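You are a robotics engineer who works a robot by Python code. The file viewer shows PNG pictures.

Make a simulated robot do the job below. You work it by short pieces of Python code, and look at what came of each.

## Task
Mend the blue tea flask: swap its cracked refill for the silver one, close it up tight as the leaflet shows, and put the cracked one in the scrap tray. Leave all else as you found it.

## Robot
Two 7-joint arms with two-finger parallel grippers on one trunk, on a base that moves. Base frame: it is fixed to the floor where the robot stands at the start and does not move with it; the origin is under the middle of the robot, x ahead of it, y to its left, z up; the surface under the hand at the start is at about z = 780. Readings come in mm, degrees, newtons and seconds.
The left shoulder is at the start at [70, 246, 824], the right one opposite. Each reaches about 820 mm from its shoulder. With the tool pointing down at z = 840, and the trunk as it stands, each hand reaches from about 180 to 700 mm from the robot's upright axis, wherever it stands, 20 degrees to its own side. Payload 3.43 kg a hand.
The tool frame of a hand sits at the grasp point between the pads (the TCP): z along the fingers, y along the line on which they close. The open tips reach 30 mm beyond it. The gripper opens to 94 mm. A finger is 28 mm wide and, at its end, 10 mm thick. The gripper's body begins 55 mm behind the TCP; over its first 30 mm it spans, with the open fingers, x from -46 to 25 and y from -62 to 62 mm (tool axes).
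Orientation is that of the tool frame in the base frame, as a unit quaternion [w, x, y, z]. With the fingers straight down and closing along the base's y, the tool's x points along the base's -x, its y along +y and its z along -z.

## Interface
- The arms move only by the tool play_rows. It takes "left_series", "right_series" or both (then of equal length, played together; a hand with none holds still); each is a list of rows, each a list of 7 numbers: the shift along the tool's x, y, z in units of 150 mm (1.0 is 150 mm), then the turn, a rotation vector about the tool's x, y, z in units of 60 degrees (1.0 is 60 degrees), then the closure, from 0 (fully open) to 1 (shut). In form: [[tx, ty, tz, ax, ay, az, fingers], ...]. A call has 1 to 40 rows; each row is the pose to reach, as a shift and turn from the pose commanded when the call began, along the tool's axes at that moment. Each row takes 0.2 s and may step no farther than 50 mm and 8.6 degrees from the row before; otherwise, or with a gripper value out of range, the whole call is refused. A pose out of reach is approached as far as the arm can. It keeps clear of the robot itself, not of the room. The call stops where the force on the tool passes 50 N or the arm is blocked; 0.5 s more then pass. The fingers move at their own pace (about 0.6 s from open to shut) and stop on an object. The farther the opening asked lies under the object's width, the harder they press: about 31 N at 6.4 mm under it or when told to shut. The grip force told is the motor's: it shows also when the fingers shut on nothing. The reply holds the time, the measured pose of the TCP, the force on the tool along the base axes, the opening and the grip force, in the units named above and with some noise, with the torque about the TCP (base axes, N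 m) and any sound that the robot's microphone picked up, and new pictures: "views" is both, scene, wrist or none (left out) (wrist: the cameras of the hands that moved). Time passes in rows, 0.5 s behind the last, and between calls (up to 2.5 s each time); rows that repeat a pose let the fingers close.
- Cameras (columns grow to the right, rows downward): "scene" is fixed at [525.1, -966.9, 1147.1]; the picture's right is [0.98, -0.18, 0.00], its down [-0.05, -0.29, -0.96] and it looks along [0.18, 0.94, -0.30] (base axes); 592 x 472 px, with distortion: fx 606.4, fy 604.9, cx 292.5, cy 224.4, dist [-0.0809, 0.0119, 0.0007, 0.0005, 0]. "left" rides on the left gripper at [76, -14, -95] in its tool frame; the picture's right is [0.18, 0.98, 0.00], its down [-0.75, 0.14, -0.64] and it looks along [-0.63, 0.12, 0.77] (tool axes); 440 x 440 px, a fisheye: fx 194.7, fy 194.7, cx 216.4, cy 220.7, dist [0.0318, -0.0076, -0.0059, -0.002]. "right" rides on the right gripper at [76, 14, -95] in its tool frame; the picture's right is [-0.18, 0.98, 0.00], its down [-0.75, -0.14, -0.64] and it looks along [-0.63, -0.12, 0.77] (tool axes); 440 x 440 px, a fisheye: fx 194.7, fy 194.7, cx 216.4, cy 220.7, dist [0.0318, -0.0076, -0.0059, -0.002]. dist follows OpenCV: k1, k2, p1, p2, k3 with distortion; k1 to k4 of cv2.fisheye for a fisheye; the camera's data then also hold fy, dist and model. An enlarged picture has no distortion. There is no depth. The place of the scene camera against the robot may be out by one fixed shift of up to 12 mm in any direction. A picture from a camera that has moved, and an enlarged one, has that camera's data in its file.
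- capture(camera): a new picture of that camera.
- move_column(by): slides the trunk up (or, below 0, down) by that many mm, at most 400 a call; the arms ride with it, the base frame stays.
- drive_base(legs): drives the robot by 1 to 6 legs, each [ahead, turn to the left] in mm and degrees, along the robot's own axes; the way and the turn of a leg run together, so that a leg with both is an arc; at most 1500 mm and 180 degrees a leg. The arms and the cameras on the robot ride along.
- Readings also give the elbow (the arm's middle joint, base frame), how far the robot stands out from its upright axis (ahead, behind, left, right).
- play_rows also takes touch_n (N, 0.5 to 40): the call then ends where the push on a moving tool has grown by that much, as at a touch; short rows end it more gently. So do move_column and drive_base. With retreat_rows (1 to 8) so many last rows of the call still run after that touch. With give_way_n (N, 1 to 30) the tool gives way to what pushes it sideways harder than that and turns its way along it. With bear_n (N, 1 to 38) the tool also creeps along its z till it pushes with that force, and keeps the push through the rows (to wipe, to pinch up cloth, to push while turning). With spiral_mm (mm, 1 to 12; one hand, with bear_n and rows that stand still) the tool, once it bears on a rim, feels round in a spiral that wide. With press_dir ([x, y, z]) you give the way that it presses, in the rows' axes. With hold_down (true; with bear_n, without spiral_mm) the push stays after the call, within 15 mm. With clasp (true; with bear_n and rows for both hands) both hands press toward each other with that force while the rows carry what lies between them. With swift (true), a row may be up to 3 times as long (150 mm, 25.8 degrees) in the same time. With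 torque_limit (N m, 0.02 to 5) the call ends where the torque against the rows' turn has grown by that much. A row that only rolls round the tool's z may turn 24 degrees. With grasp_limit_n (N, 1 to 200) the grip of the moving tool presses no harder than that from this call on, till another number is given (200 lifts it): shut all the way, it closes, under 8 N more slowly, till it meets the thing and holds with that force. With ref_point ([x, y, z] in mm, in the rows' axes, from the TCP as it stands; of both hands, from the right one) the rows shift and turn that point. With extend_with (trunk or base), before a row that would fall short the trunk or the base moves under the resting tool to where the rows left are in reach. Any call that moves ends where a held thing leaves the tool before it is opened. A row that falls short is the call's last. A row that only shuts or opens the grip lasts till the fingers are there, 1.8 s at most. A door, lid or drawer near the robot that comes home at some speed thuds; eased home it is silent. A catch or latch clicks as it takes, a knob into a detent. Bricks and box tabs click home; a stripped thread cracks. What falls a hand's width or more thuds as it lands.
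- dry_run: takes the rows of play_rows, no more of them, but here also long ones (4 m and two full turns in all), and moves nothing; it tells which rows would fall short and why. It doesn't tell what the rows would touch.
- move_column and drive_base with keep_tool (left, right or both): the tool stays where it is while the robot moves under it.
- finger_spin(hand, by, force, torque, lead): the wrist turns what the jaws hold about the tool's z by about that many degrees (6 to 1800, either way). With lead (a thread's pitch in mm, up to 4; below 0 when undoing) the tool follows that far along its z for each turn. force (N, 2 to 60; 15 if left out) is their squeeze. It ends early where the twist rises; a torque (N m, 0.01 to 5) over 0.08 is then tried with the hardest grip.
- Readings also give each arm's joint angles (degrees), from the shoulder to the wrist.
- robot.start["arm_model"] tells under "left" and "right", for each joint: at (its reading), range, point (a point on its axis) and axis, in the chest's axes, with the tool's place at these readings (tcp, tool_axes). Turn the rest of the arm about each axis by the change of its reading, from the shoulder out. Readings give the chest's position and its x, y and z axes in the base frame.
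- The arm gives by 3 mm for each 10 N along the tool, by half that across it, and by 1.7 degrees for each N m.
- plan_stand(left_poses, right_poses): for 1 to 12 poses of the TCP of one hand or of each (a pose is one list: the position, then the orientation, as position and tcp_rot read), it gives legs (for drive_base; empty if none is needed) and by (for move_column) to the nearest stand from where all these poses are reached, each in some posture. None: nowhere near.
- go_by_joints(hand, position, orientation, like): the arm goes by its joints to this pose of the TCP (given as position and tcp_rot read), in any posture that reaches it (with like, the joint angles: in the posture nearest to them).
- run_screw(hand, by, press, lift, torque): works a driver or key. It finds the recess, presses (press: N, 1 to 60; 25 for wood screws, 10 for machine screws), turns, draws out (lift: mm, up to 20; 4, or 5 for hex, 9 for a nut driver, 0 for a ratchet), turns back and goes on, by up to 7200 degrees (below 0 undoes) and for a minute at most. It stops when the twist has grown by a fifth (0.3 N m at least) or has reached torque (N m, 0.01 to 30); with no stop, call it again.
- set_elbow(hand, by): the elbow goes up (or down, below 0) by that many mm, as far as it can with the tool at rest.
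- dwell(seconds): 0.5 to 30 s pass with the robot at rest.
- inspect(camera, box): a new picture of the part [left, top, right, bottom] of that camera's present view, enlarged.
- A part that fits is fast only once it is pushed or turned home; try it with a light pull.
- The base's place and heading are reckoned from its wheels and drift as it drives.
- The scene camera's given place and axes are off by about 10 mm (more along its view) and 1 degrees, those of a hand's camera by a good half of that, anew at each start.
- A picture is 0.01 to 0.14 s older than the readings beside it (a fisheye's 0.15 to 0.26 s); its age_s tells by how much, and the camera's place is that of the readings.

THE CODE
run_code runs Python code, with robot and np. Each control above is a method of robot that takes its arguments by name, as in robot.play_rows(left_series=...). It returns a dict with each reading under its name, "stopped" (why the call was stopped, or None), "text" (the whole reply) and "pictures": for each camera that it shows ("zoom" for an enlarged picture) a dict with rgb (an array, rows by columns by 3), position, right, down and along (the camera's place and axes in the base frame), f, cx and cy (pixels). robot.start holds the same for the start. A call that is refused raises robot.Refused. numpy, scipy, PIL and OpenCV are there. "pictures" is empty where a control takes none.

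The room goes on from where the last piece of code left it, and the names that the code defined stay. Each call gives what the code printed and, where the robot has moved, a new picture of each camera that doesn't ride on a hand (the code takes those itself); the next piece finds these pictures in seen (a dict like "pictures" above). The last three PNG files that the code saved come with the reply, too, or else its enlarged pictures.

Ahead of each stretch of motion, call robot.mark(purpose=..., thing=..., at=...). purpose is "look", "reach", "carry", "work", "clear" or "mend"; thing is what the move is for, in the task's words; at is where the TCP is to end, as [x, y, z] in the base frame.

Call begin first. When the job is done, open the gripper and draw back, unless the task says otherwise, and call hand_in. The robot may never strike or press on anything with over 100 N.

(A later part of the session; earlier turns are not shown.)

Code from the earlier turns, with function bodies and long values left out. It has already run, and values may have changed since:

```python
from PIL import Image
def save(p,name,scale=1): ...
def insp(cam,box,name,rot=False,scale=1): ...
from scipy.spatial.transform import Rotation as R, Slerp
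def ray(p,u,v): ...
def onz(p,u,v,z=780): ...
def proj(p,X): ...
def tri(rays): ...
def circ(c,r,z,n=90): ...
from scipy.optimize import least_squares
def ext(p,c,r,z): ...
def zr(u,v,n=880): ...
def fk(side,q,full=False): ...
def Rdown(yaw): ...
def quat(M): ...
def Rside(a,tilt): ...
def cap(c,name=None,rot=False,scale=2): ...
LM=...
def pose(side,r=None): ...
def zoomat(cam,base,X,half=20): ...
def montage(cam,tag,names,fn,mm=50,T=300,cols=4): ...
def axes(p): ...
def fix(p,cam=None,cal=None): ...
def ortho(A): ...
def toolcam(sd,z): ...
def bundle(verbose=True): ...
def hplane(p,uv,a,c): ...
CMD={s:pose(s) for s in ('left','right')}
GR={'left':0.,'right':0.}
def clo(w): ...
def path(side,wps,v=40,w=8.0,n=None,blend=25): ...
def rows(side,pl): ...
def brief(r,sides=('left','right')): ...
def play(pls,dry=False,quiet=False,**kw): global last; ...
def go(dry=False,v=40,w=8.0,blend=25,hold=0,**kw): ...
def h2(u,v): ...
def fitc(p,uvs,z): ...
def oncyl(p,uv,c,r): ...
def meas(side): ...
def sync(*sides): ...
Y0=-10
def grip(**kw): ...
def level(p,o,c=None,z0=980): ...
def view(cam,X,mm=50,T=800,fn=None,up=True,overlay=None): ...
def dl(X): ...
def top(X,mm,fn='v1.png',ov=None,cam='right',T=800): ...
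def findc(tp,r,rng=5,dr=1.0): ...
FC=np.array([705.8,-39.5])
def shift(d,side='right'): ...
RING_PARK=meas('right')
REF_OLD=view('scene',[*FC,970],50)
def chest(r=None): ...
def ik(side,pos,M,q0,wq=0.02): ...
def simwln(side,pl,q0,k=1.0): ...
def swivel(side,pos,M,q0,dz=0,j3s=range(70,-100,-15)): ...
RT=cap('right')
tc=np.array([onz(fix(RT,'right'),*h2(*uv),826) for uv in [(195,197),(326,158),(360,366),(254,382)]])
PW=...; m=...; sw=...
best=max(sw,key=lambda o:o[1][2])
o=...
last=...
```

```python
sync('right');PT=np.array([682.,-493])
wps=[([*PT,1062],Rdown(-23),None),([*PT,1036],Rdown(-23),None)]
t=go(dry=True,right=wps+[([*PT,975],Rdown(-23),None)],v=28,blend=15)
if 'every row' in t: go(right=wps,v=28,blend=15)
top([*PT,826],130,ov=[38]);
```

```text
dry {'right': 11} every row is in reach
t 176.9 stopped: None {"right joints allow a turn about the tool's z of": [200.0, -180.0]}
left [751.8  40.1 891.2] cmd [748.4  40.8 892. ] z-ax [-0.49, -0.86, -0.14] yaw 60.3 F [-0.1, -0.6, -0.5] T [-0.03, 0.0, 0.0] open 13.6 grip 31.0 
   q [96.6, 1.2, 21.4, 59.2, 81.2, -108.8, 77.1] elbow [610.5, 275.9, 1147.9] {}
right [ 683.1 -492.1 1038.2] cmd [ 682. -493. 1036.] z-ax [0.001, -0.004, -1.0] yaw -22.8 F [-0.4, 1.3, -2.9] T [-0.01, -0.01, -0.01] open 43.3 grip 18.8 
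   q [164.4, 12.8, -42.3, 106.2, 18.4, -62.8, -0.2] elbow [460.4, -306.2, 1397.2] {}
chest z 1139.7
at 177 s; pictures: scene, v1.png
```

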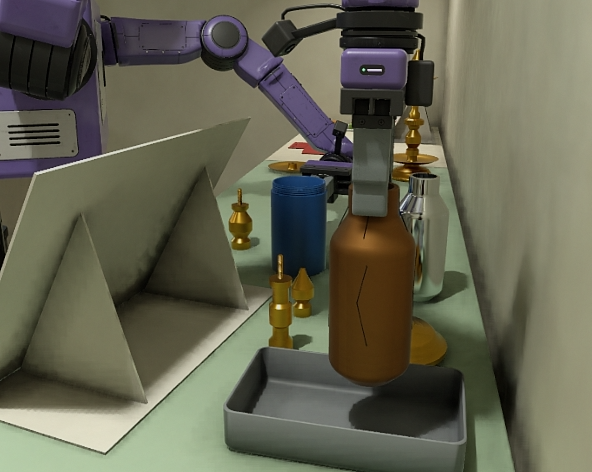

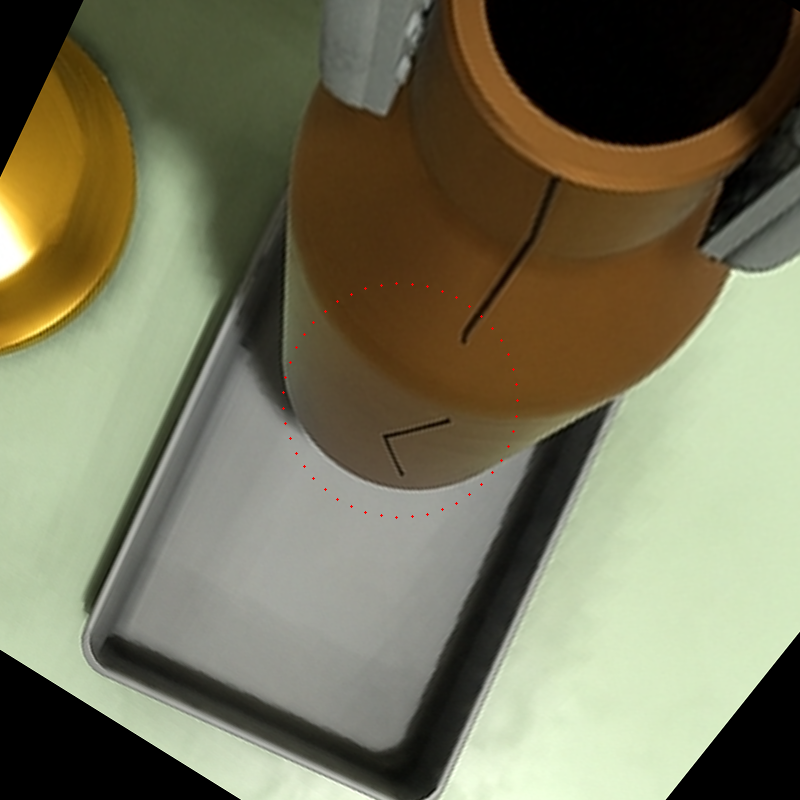

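```python
go(right=[([*PT,988],None,None)],v=22,quiet=True)
if not last['stopped']: go(right=[([*PT,968],None,None)],v=3,touch_n=3.5)
view('scene',[*PT,890],130,fn='v1.png');
```

```text
t 180.1 stopped: stopped in row 6 (right hand): the force on the tool changed by as much as was asked; the commanded pose now lies on the row's line, as far along as the tool got {"right joints allow a turn about the tool's z of": [200.0, -180.0], 'stopped in row 6 (right hand)': "the force on the tool changed by as much as was asked; the commanded pose now lies on the row's line, as far along as the tool got"}
left [751.8  40.2 891.3] cmd [748.4  40.8 892. ] z-ax [-0.49, -0.86, -0.14] yaw 60.3 F [-0.6, 0.8, -0.1] T [0.02, 0.05, -0.02] open 13.6 grip 30.6 
   q [96.7, 1.3, 21.4, 59.3, 81.2, -108.9, 77.1] elbow [610.5, 275.9, 1147.9] {}
right [ 680.7 -492.7  979.3] cmd [ 680.7 -492.7  979.3] z-ax [0.001, -0.004, -1.0] yaw -22.8 F [0.2, 0.2, -2.6] T [-0.02, -0.04, -0.03] open 43.3 grip 18.7 
   q [157.4, 15.1, -42.1, 108.3, 20.1, -52.6, -7.0] elbow [495.2, -313.5, 1384.8] {}
chest z 1139.1
at 180 s; pictures: scene, v1.png
```

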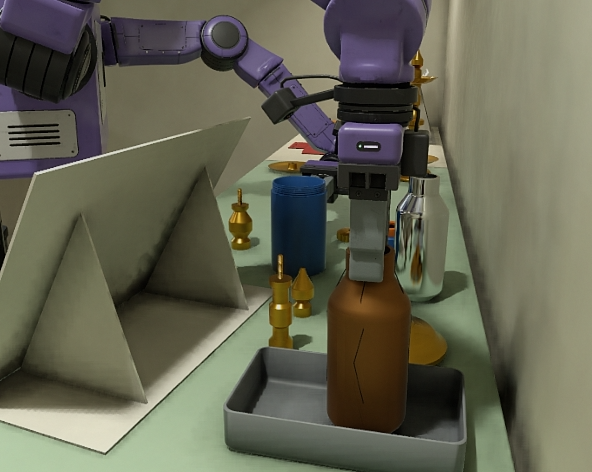

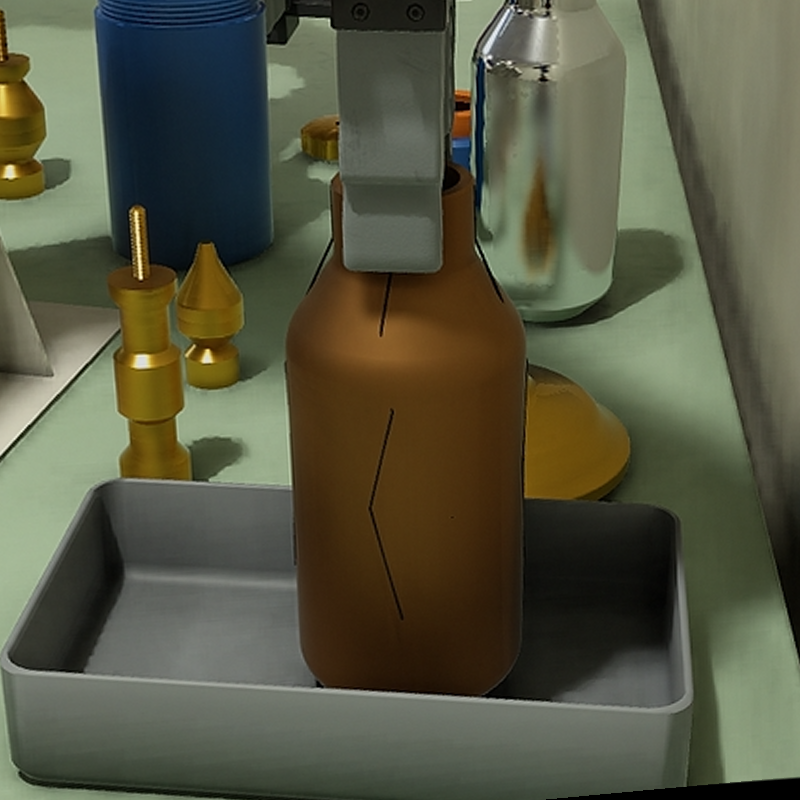

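```python
SV=LM['silver'][:2].copy()
p,M=CMD['right']
robot.mark(purpose="clear",thing="cracked refill",at=[*map(float,PT),1030])
play({'right':[(p+[0,0,-1],M,1.0),(p+[0,0,-1],M,clo(46)),(p+[0,0,-1],M,clo(56)),(p+[0,0,-1],M,clo(64))]},quiet=True)
robot.mark(purpose="reach",thing="silver refill",at=[*map(float,SV),975])
wps=[([*p[:2],1045],None,64),([*SV,1045],Rdown(-23),64),([*SV,1008],Rdown(-23),64)]
t=go(dry=True,right=wps,v=34,blend=22)
if 'every row' in t: go(right=wps,v=34,blend=22)
tp=top([*SV,964],45,ov=[21.5,17.4]);print(findc(tp,17.3))
view('scene',[*SV,960],50,fn='v2.png',overlay=[circ(SV,21,964,40)]);
```

```text
dry {'right': 15} every row is in reach
t 185.0 stopped: None {"right joints allow a turn about the tool's z of": [50.0, -270.0]}
left [751.7  40.5 891.2] cmd [748.4  40.8 892. ] z-ax [-0.49, -0.86, -0.14] yaw 60.3 F [-0.6, -0.5, 1.4] T [0.0, 0.01, -0.02] open 13.6 grip 30.8 
   q [96.8, 1.3, 21.4, 59.4, 81.2, -108.8, 77.1] elbow [610.5, 275.9, 1147.9] {}
right [ 863.8 -186.1 1009.5] cmd [ 861.2 -186.1 1008. ] z-ax [-0.002, 0.0, -1.0] yaw -23.2 F [0.1, -0.1, 0.3] T [0.02, 0.0, 0.01] open 63.4 grip 0.1 
   q [140.2, -11.0, -11.1, 82.3, 37.6, -71.2, 36.8] elbow [561.2, -165.8, 1340.7] {}
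chest z 1138.6
(array([ 861. , -184.7]), 17.52, 5.1)
at 185 s; pictures: scene, v1.png, v2.png
```

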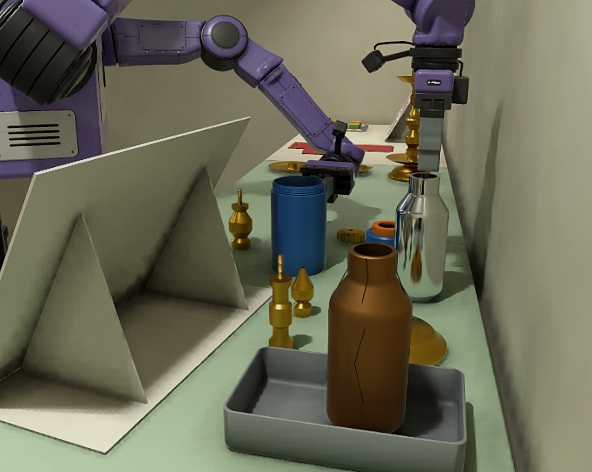

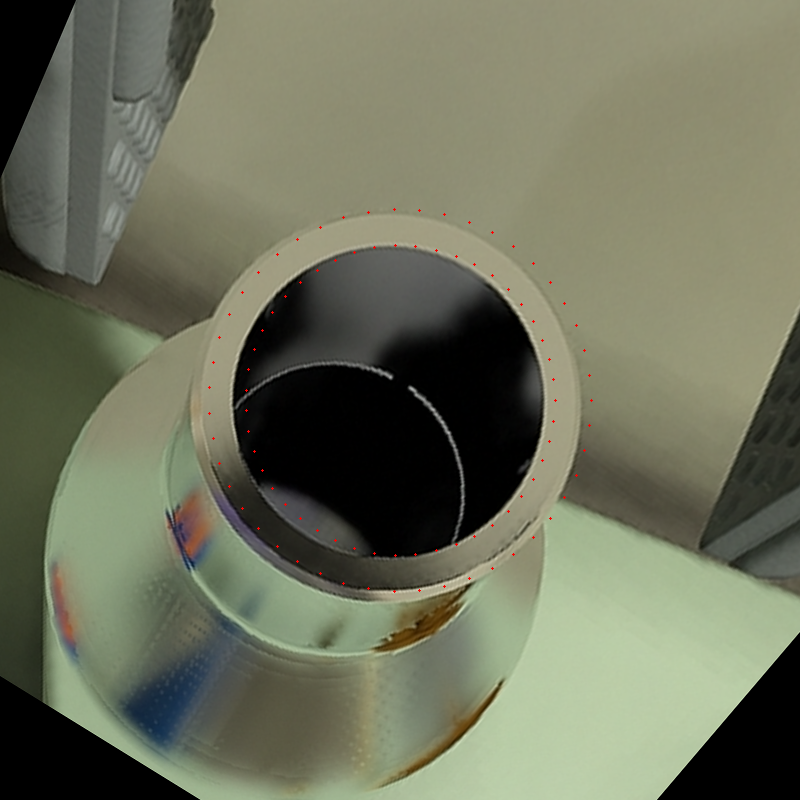

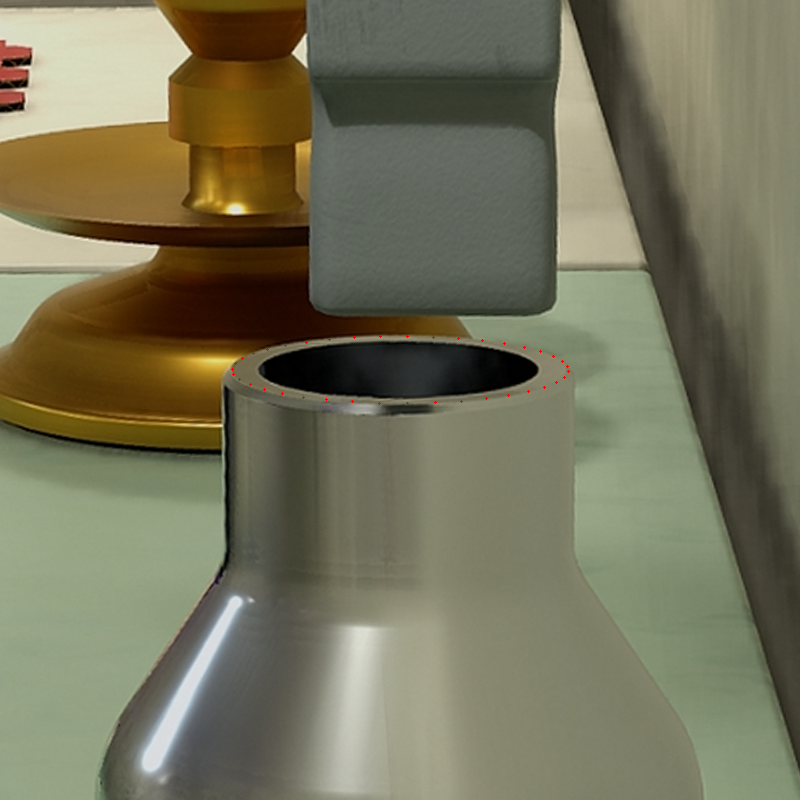

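```python
sync('right')
p=shift([-2.6,1.2,0]);p[2]=974.5
go(right=[(p,Rdown(-23),56)],v=18)
p,M=CMD['right']
play({'right':[(p,M,1.0)]*2},grasp_limit_n=20)
view('scene',[*SV,960],50,fn='v3.png')
robot.mark(purpose="carry",thing="silver refill",at=[*map(float,FC),985])
wps=[([*p[:2],1040],None,None),([835,-165,1160],Rdown(-20),None),([705,-39.5,1160],Rdown(Y0),None),([705,-39.5,1135],Rdown(Y0),None)]
t=go(dry=True,right=wps+[([705,-39.5,985],Rdown(Y0),None)],v=28,blend=22)
if 'every row' in t and 41<last['right_opening']<45:
    go(right=wps,v=28,blend=22)
    view('scene',[*FC,940],60,fn='v2.png');view('left',[*FC,940],55,fn='v1.png');top([*FC,926],60,ov=[41],fn='v4.png');
```

```text
t 186.2 stopped: None {"right joints allow a turn about the tool's z of": [50.0, -260.0]}
left [751.7  40.5 891.2] cmd [748.4  40.8 892. ] z-ax [-0.49, -0.86, -0.14] yaw 60.3 F [0.6, 0.7, -0.2] T [-0.01, 0.02, 0.01] open 13.6 grip 31.0 
   q [96.8, 1.3, 21.4, 59.4, 81.2, -108.8, 77.1] elbow [610.5, 275.9, 1147.9] {}
right [ 863.7 -184.4  974.2] cmd [ 861.4 -185.1  974.5] z-ax [-0.002, 0.0, -1.0] yaw -23.2 F [0.3, -0.6, 0.0] T [0.01, 0.03, -0.02] open 57.7 grip 0.0 
   q [137.0, -11.3, -10.6, 83.5, 36.7, -65.8, 34.8] elbow [572.1, -163.3, 1328.7] {}
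chest z 1138.6
t 187.4 stopped: None {"right joints allow a turn about the tool's z of": [50.0, -260.0]}
left [751.7  40.5 891.2] cmd [748.4  40.8 892. ] z-ax [-0.49, -0.86, -0.14] yaw 60.3 F [-0.7, -0.1, -0.2] T [0.0, 0.03, 0.0] open 13.6 grip 31.2 
   q [96.8, 1.3, 21.3, 59.4, 81.2, -108.8, 77.1] elbow [610.5, 275.9, 1147.9] {'left_mean force': [0.12, 0.22, 0.13]}
right [ 864.  -184.5  973.9] cmd [ 861.4 -185.1  974.5] z-ax [-0.004, -0.001, -1.0] yaw -23.2 F [0.1, 0.1, 0.8] T [0.01, 0.03, 0.0] open 44.0 grip 18.8 
   q [136.8, -11.3, -10.6, 83.3, 36.7, -65.9, 34.9] elbow [572.9, -164.9, 1326.2] {'right_mean force': [-0.19, -0.14, 0.35]}
chest z 1138.6
dry {'right': 21} every row is in reach
t 191.2 stopped: None {"right joints allow a turn about the tool's z of": [100.0, -330.0]}
left [751.8  40.4 891.2] cmd [748.4  40.8 892. ] z-ax [-0.49, -0.86, -0.14] yaw 60.3 F [-0.5, 0.4, -0.7] T [0.0, -0.02, -0.02] open 13.6 grip 31.4 
   q [96.7, 1.3, 21.4, 59.2, 81.2, -108.8, 77.1] elbow [610.5, 275.9, 1147.9] {}
right [ 708.   -37.8 1135.1] cmd [ 705.   -39.5 1135. ] z-ax [0.0, 0.0, -1.0] yaw -10.3 F [0.2, -0.6, -2.6] T [-0.01, 0.01, -0.05] open 44.1 grip 18.2 
   q [167.8, 4.1, 30.0, 102.6, 13.0, -81.7, 70.8] elbow [445.2, -226.4, 1420.3] {}
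chest z 1139.6
at 191 s; pictures: scene, v2.png, v1.png, v4.png
```

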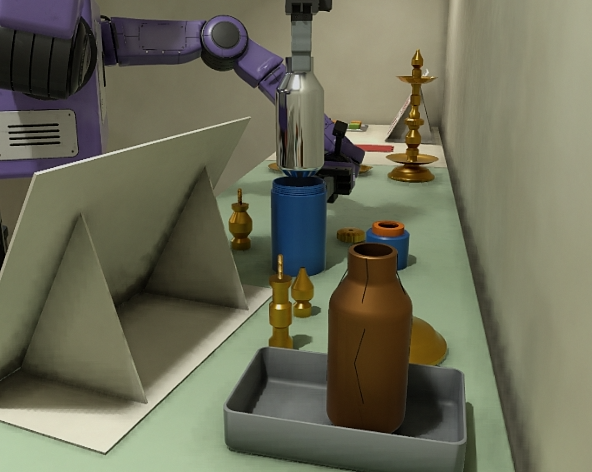

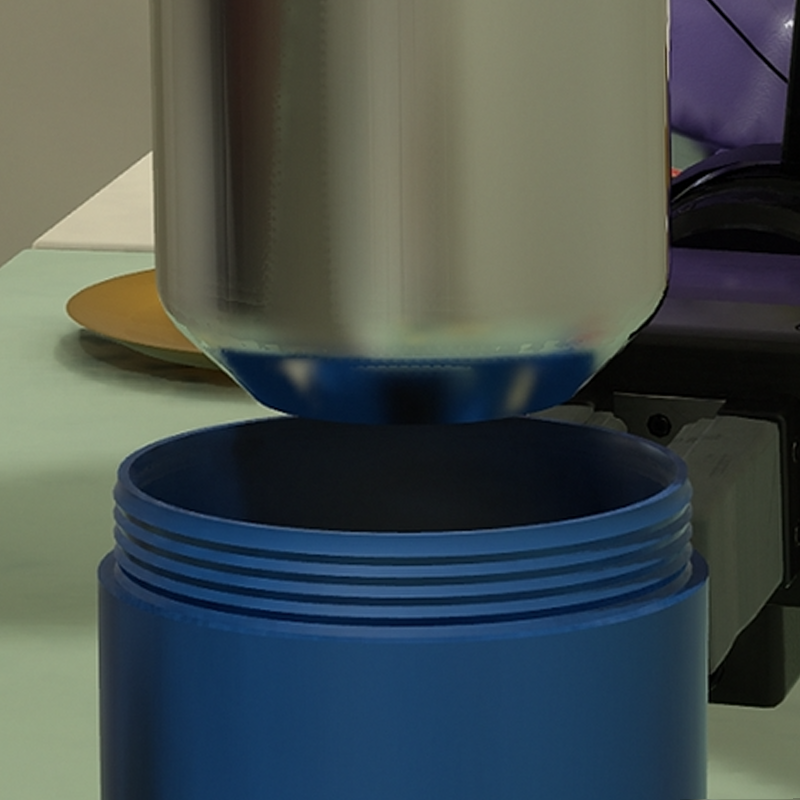

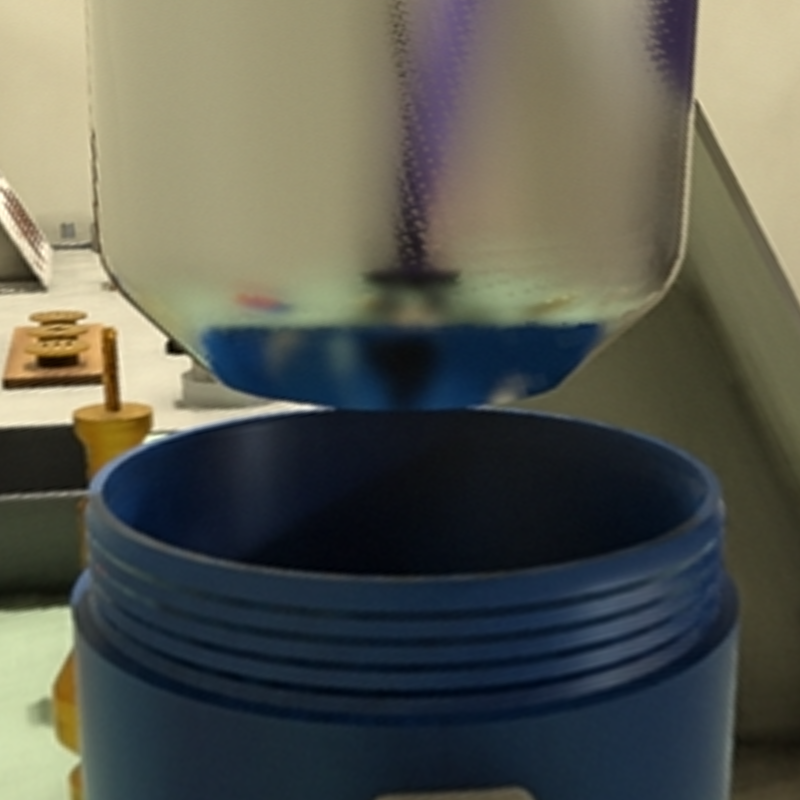

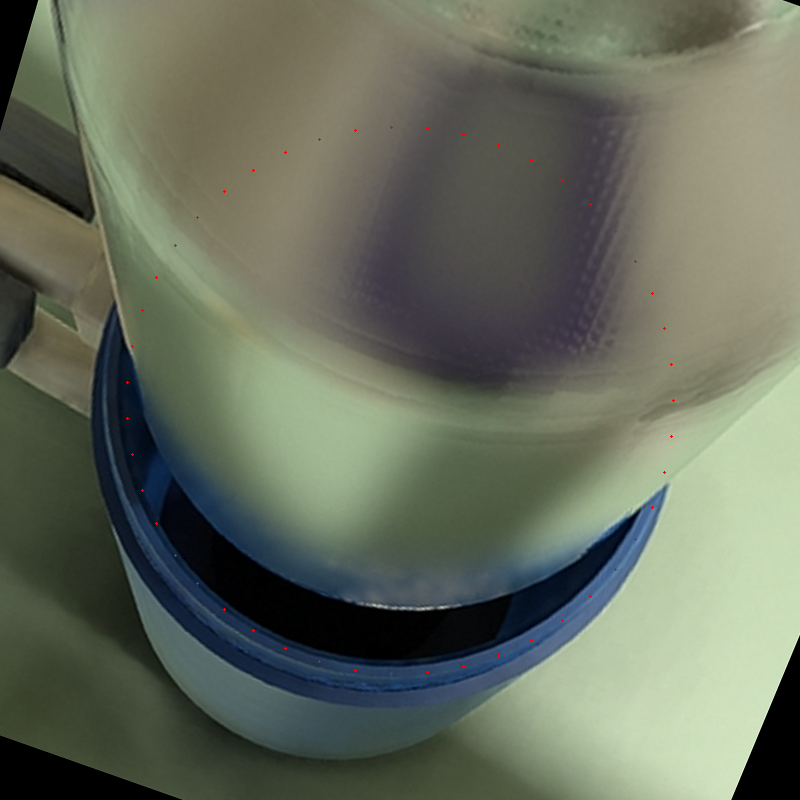

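```python
sync('right')
p=shift([-1.5,0.2,-8])
go(right=[(p,None,None),([*p[:2],978],None,None)],v=5,blend=2,touch_n=6)
view('scene',[*FC,970],50,fn='v2.png',overlay=[circ(FC,21,974,40)]);view('left',[*FC,970],50,fn='v1.png');
```

```text
t 198.4 stopped: stopped in row 33 (right hand): the force on the tool changed by as much as was asked; the commanded pose now lies on the row's line, as far along as the tool got {"right joints allow a turn about the tool's z of": [110.0, -330.0], 'stopped in row 33 (right hand)': "the force on the tool changed by as much as was asked; the commanded pose now lies on the row's line, as far along as the tool got"}
left [751.4  40.5 891.3] cmd [748.4  40.8 892. ] z-ax [-0.495, -0.858, -0.139] yaw 60.0 F [-1.0, 1.2, -0.5] T [-0.02, -0.02, -0.11] open 13.6 grip 31.6 
   q [96.7, 1.3, 21.4, 59.3, 81.2, -109.0, 77.2] elbow [610.5, 275.9, 1147.9] {}
right [705.5 -38.7 983.5] cmd [705.5 -38.7 983.5] z-ax [0.004, -0.002, -1.0] yaw -10.3 F [2.7, -1.3, -0.8] T [-0.02, -0.13, -0.04] open 44.1 grip 17.9 
   q [151.1, 5.6, 31.7, 113.0, -12.1, -55.2, 74.7] elbow [524.4, -230.2, 1385.1] {}
chest z 1139.2
at 198 s; pictures: scene, v2.png, v1.png
```

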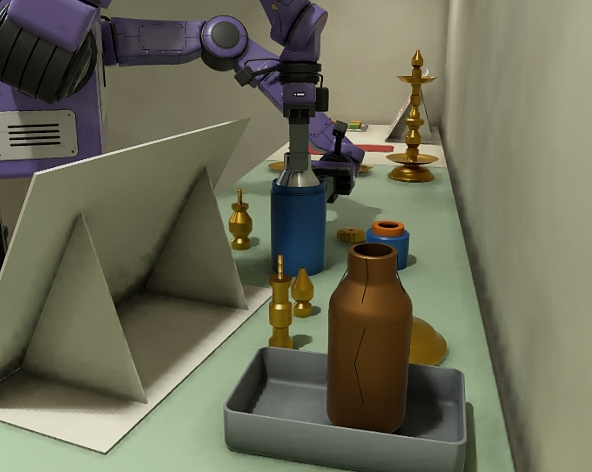

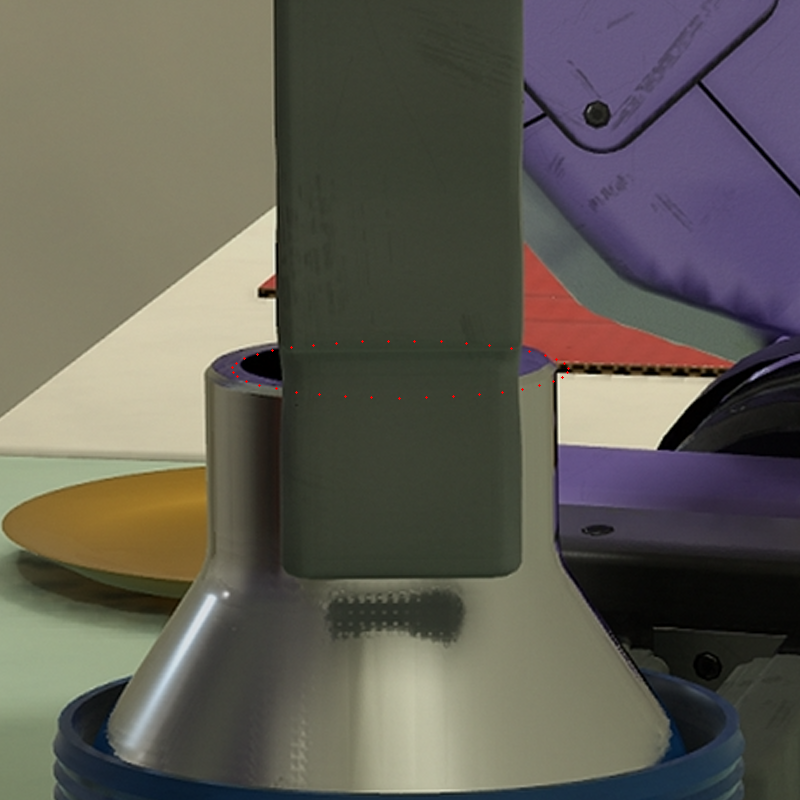

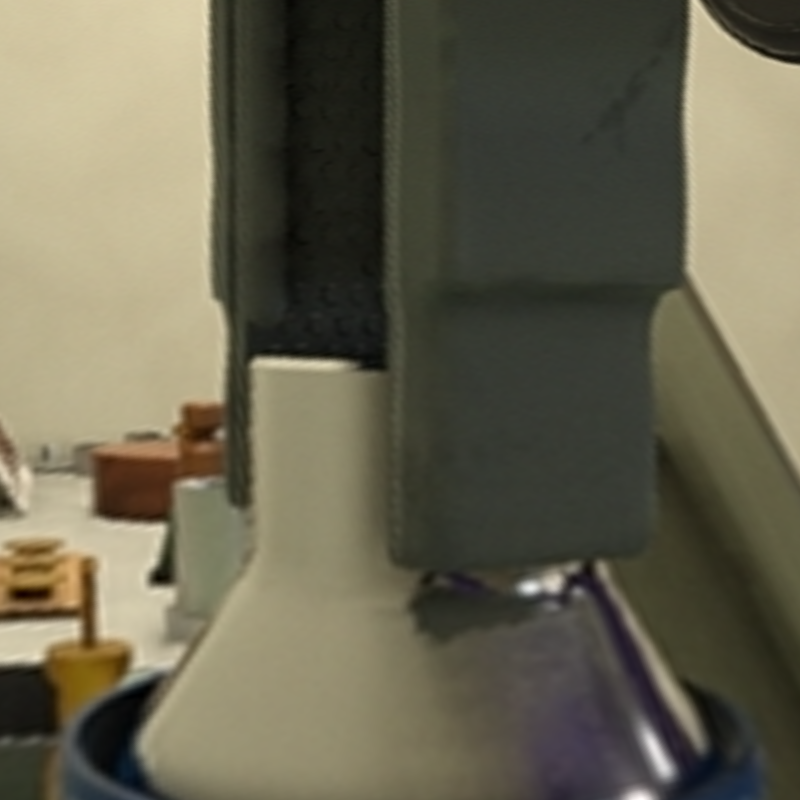

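```python
p,M=CMD['right'];p=p+[1.8,-0.4,-0.3]
play({'right':[(p,M,1.0),(p,M,1.0),(p,M,clo(50)),(p,M,clo(62))]},quiet=True)
robot.mark(purpose="reach",thing="orange sealing ring",at=[*map(float,RING_PARK[0])])
c=RING_PARK[0][:2]
go(right=[([*p[:2],1045],Rdown(Y0),68),([845,-46,1040],Rdown(38),70),([*c,960],Rdown(45),70),([*c,895],Rdown(45),70)],v=32,blend=22)
tp=top([*c,850],45,ov=[27,17.4]);RC=findc(tp,27);print(RC,findc(tp,17.4))
V=view('scene',[*FC,970],50);Image.fromarray(np.hstack([REF_OLD['rgb'],V['rgb']])).save('v2.png')
view('left',[*FC,970],50,fn='v3.png');
```

```text
t 203.0 stopped: None {"right joints allow a turn about the tool's z of": [180.0, -210.0]}
left [751.6  40.4 891.2] cmd [748.4  40.8 892. ] z-ax [-0.493, -0.858, -0.14] yaw 60.1 F [-0.1, 1.1, -0.6] T [-0.01, 0.04, -0.06] open 13.6 grip 31.0 
   q [96.8, 1.3, 21.4, 59.3, 81.2, -108.9, 77.2] elbow [610.5, 275.9, 1147.9] {}
right [856.9 -46.7 893.5] cmd [857.9 -47.7 895. ] z-ax [-0.001, -0.003, -1.0] yaw 44.9 F [0.4, 0.6, 0.4] T [0.04, 0.0, -0.01] open 69.7 grip 0.1 
   q [114.9, 9.8, 38.9, 74.2, -28.3, -68.7, 18.5] elbow [632.3, -235.9, 1240.7] {}
chest z 1138.9
(array([858.5, -47.9]), 26.65, 2.58) (array([858.5, -47.9]), 17.2, 3.05)
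at 203 s; pictures: scene, v1.png, v2.png, v3.png
```

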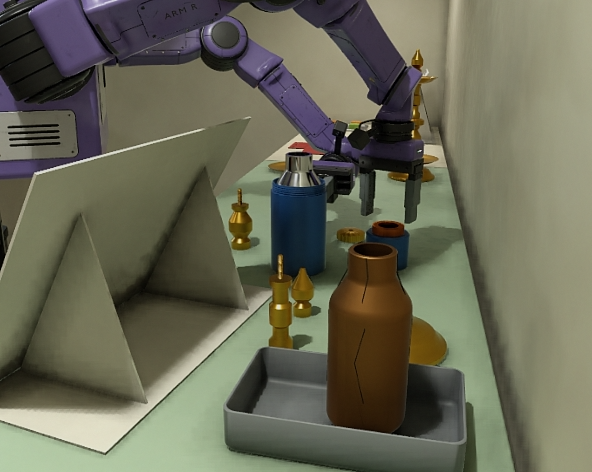

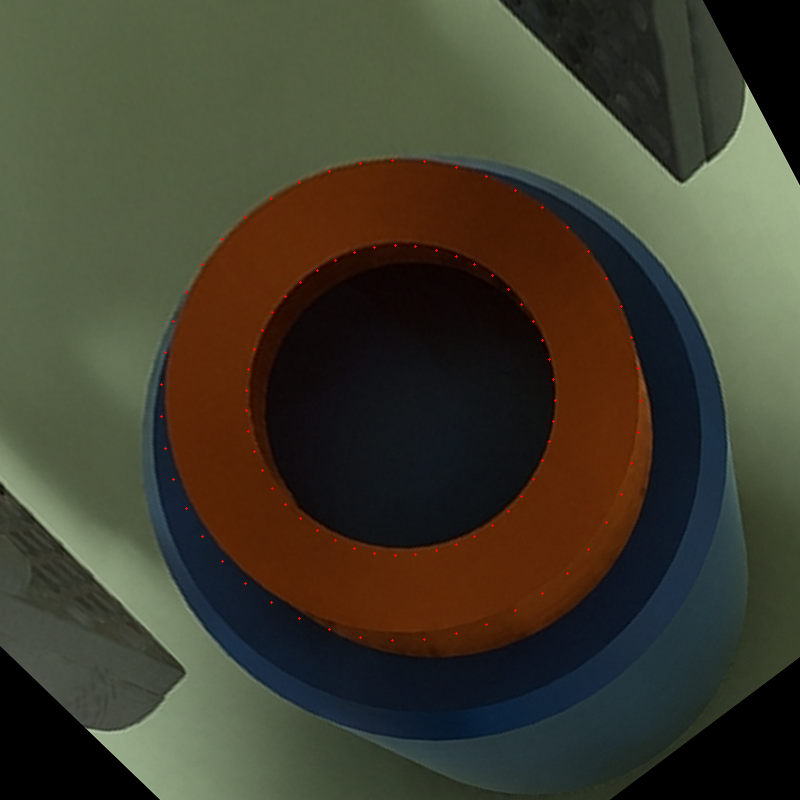

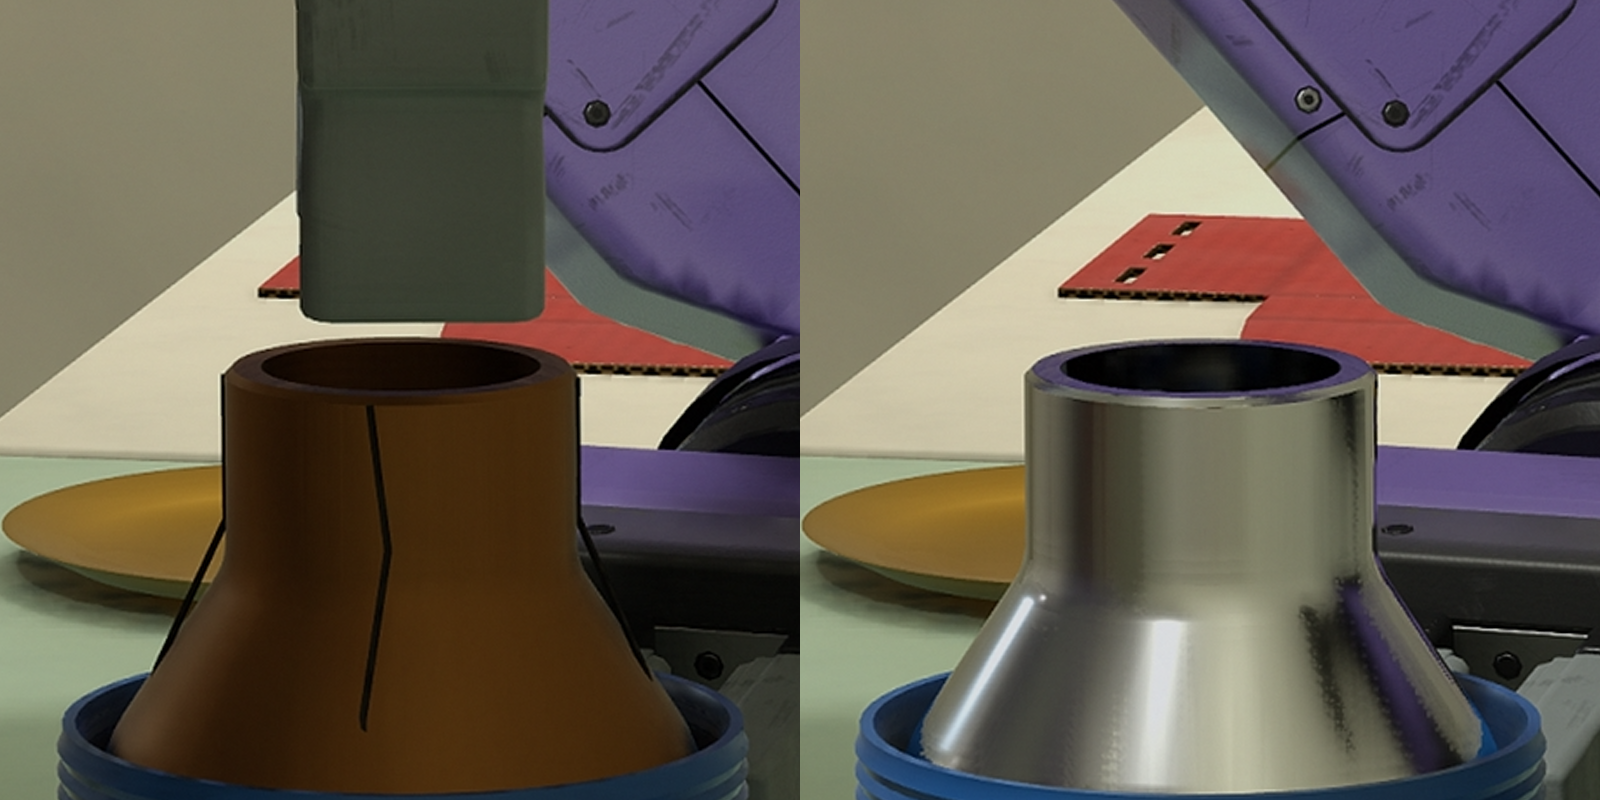

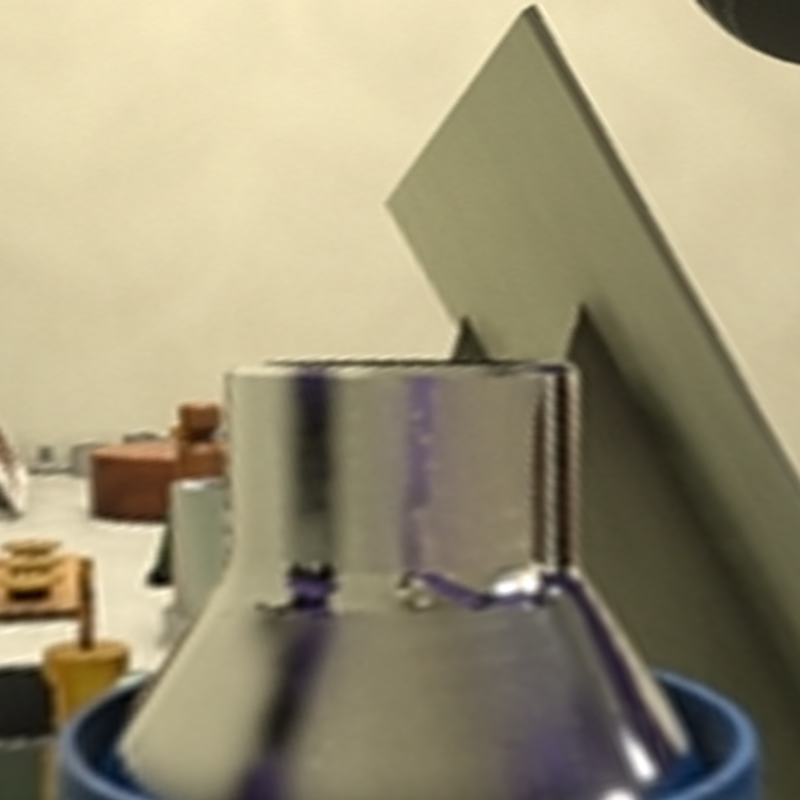

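```python
sync('right')
p=shift([1.0,-0.7,0]);p[2]=870.3
go(right=[(p,Rdown(45),66)],v=14)
p,M=CMD['right']
play({'right':[(p,M,1.0)]*2},grasp_limit_n=20)
if 51<last['right_opening']<55:
    robot.mark(purpose="carry",thing="orange sealing ring",at=[*map(float,FC),999])
    go(right=[([*p[:2],950],None,None),([845,-46,1045],Rdown(35),None),([705,-39.5,1040],Rdown(Y0),None),([705,-39.5,1013],Rdown(Y0),None)],v=32,blend=22)
    view('scene',[*FC,975],40,fn='v2.png');view('left',[*FC,975],40,fn='v3.png')
    p,M=meas('right');zt=p[2]-20.5
    tp=top([*FC,zt],40,ov=[27,17.4]);print(p,findc(tp,27),findc(tp,17.4))
```

```text
t 204.1 stopped: None {"right joints allow a turn about the tool's z of": [190.0, -210.0]}
left [751.6  40.4 891.2] cmd [748.4  40.8 892. ] z-ax [-0.491, -0.86, -0.14] yaw 60.3 F [0.2, 0.5, -0.2] T [-0.01, 0.03, -0.04] open 13.6 grip 31.0 
   q [96.8, 1.3, 21.4, 59.4, 81.2, -108.8, 77.1] elbow [610.5, 275.9, 1147.9] {}
right [858.6 -46.3 870.8] cmd [859.1 -47.  870.3] z-ax [-0.002, -0.001, -1.0] yaw 44.9 F [-0.3, -0.5, 0.0] T [0.0, 0.0, 0.02] open 66.8 grip 0.1 
   q [112.7, 9.0, 38.0, 73.5, -29.4, -66.3, 17.8] elbow [636.7, -234.8, 1229.7] {}
chest z 1138.9
t 205.1 stopped: None {"right joints allow a turn about the tool's z of": [190.0, -210.0]}
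left [751.6  40.5 891.2] cmd [748.4  40.8 892. ] z-ax [-0.491, -0.86, -0.14] yaw 60.3 F [0.1, -0.2, 0.0] T [0.04, -0.03, -0.04] open 13.6 grip 30.5 
   q [96.8, 1.3, 21.4, 59.4, 81.2, -108.8, 77.2] elbow [610.5, 275.9, 1147.9] {'left_mean force': [-0.37, -0.04, 0.06]}
right [858.7 -46.8 870.5] cmd [859.1 -47.  870.3] z-ax [-0.002, -0.001, -1.0] yaw 44.9 F [-1.2, -0.3, -0.9] T [-0.01, 0.03, -0.01] open 53.2 grip 18.4 
   q [112.7, 9.1, 37.9, 73.5, -29.4, -66.2, 17.7] elbow [637.5, -234.4, 1230.9] {'right_mean force': [-0.21, 0.28, -0.03]}
chest z 1138.9
t 208.3 stopped: None {"right joints allow a turn about the tool's z of": [120.0, -330.0]}
left [751.6  40.5 891.2] cmd [748.4  40.8 892. ] z-ax [-0.495, -0.858, -0.14] yaw 60.0 F [-0.1, -0.2, 0.1] T [-0.03, 0.04, -0.04] open 13.6 grip 30.8 
   q [96.8, 1.3, 21.3, 59.4, 81.2, -108.8, 77.1] elbow [610.5, 275.9, 1147.9] {}
right [ 704.1  -39.7 1016.4] cmd [ 705.   -39.5 1013. ] z-ax [-0.006, 0.004, -1.0] yaw -9.8 F [1.5, -0.4, 0.1] T [0.04, -0.02, 0.03] open 53.2 grip 17.2 
   q [154.3, 8.0, 32.8, 112.3, -8.7, -61.2, 74.7] elbow [509.2, -241.5, 1388.3] {}
chest z 1139.0
[ 703.7  -40.6 1016.4] (array([702.8, -41.2]), 26.76, 3.31) (array([700.4, -40.4]), 16.66, 3.47)
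at 208 s; pictures: scene, v2.png, v3.png, v1.png
```

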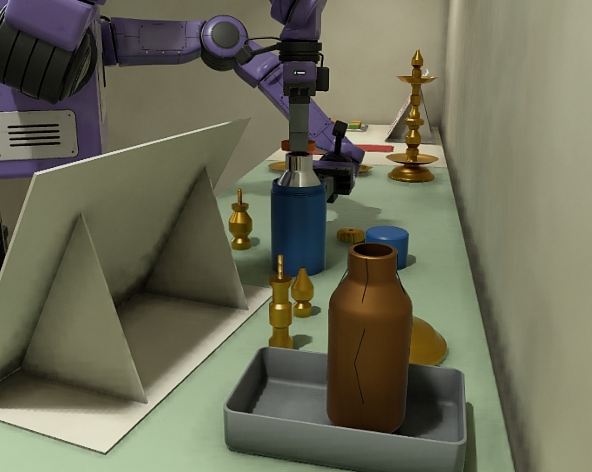

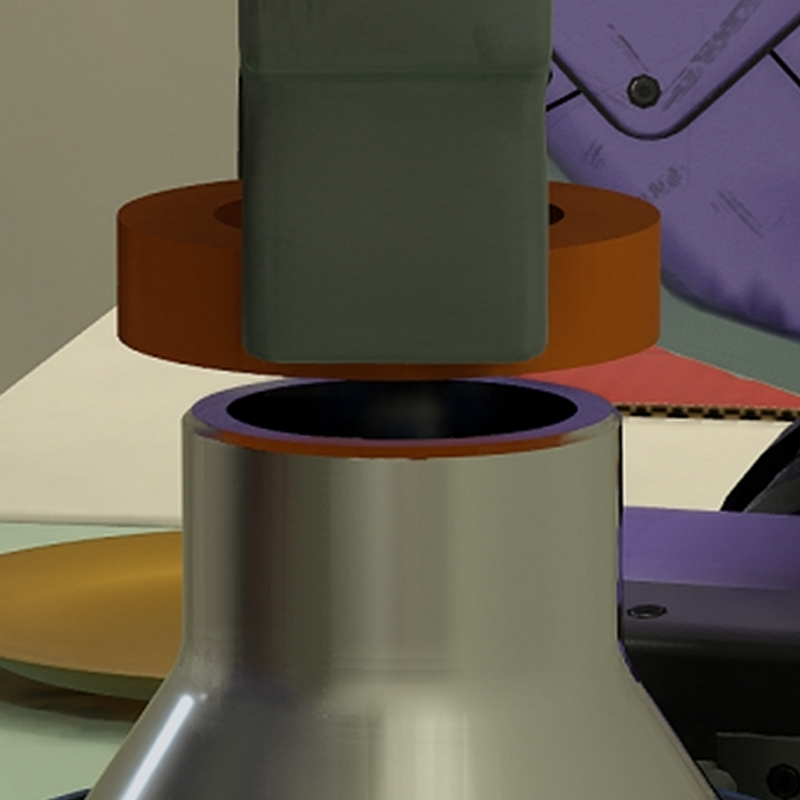

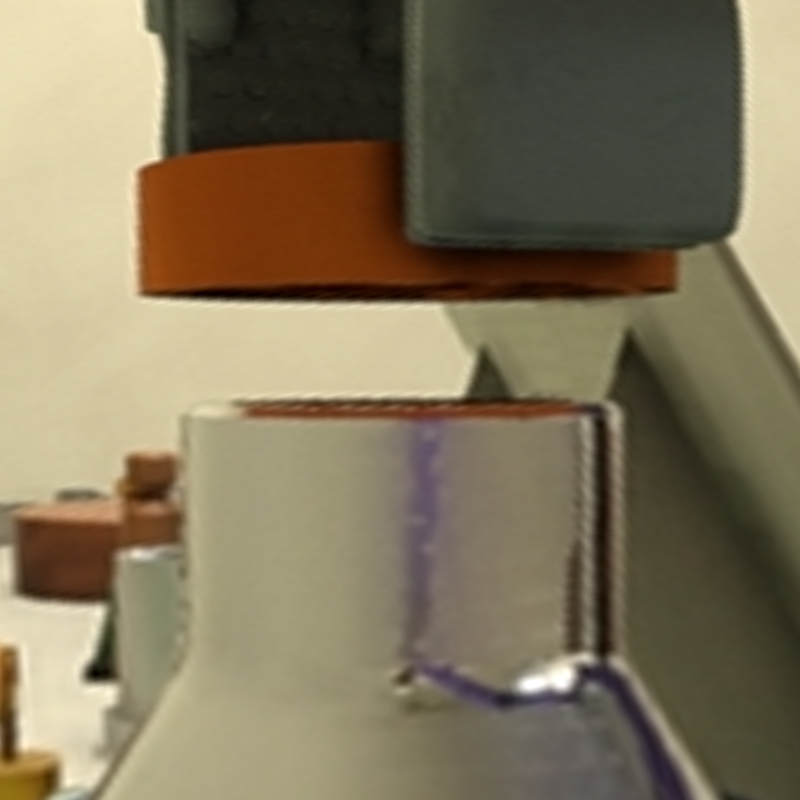

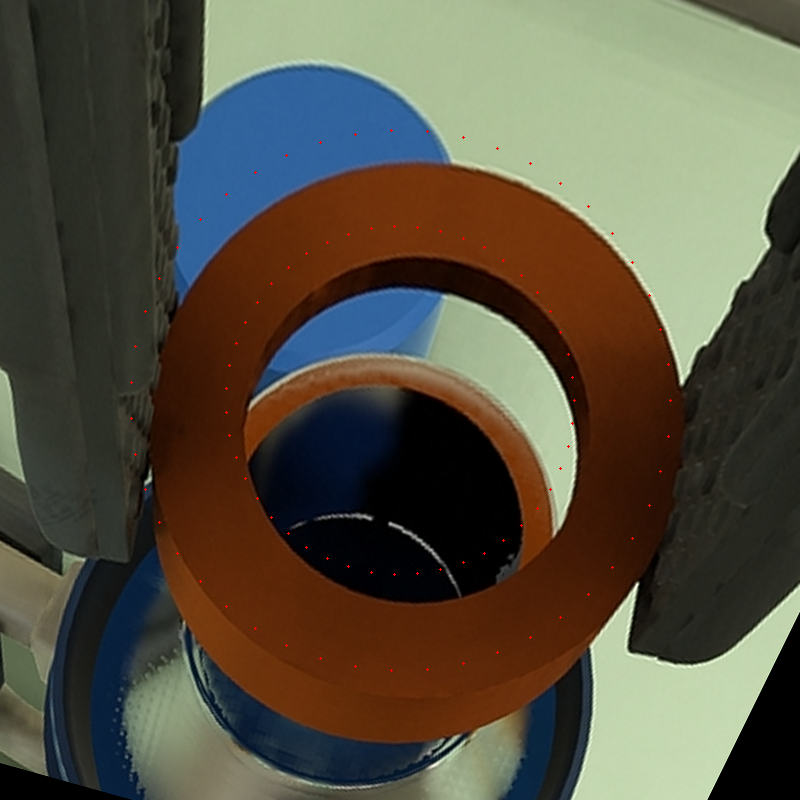

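```python
tp=top([*FC,974],40,fn=None);print('neck',findc(tp,17.4,dr=0,rng=3))
def relmove(d,n=2,**kw):
    p,M=CMD['right'];d=np.array(d,float)
    return play({'right':[(p+d*(i+1)/n,M,GR['right']) for i in range(n)]},**kw)
relmove([1.3,1.4,-5],2)
view('scene',[*FC,975],40,fn='v2.png');view('left',[*FC,975],40,fn='v3.png')
p,M=meas('right');zt=p[2]-21
tp=top([*FC,974],40,fn=None);print('neck',findc(tp,17.4,dr=0,rng=3))
tp=top([*FC,zt],40,ov=[27,17.4]);print(p,findc(tp,27))
```

```text
neck (array([705.2, -40.9]), 17.23, 1.86)
t 209.3 stopped: None {"right joints allow a turn about the tool's z of": [120.0, -330.0]}
left [751.6  40.5 891.2] cmd [748.4  40.8 892. ] z-ax [-0.495, -0.858, -0.14] yaw 60.0 F [-0.3, 0.3, 0.5] T [0.0, -0.02, -0.06] open 13.6 grip 30.6 
   q [96.8, 1.3, 21.4, 59.4, 81.2, -108.8, 77.1] elbow [610.5, 275.9, 1147.9] {}
right [ 704.4  -39.1 1010.8] cmd [ 706.3  -38.1 1008. ] z-ax [-0.004, 0.004, -1.0] yaw -9.8 F [-0.4, -0.3, -0.1] T [0.01, -0.01, 0.03] open 53.2 grip 18.5 
   q [153.6, 7.6, 32.6, 112.0, -9.1, -60.4, 74.4] elbow [510.4, -237.4, 1387.9] {}
chest z 1139.0
neck (array([705.7, -39.5]), 17.04, 2.14)
[ 705.2  -39.  1010.1] (array([705.5, -38.6]), 26.68, 3.12)
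at 209 s; pictures: scene, v2.png, v3.png, v1.png
```

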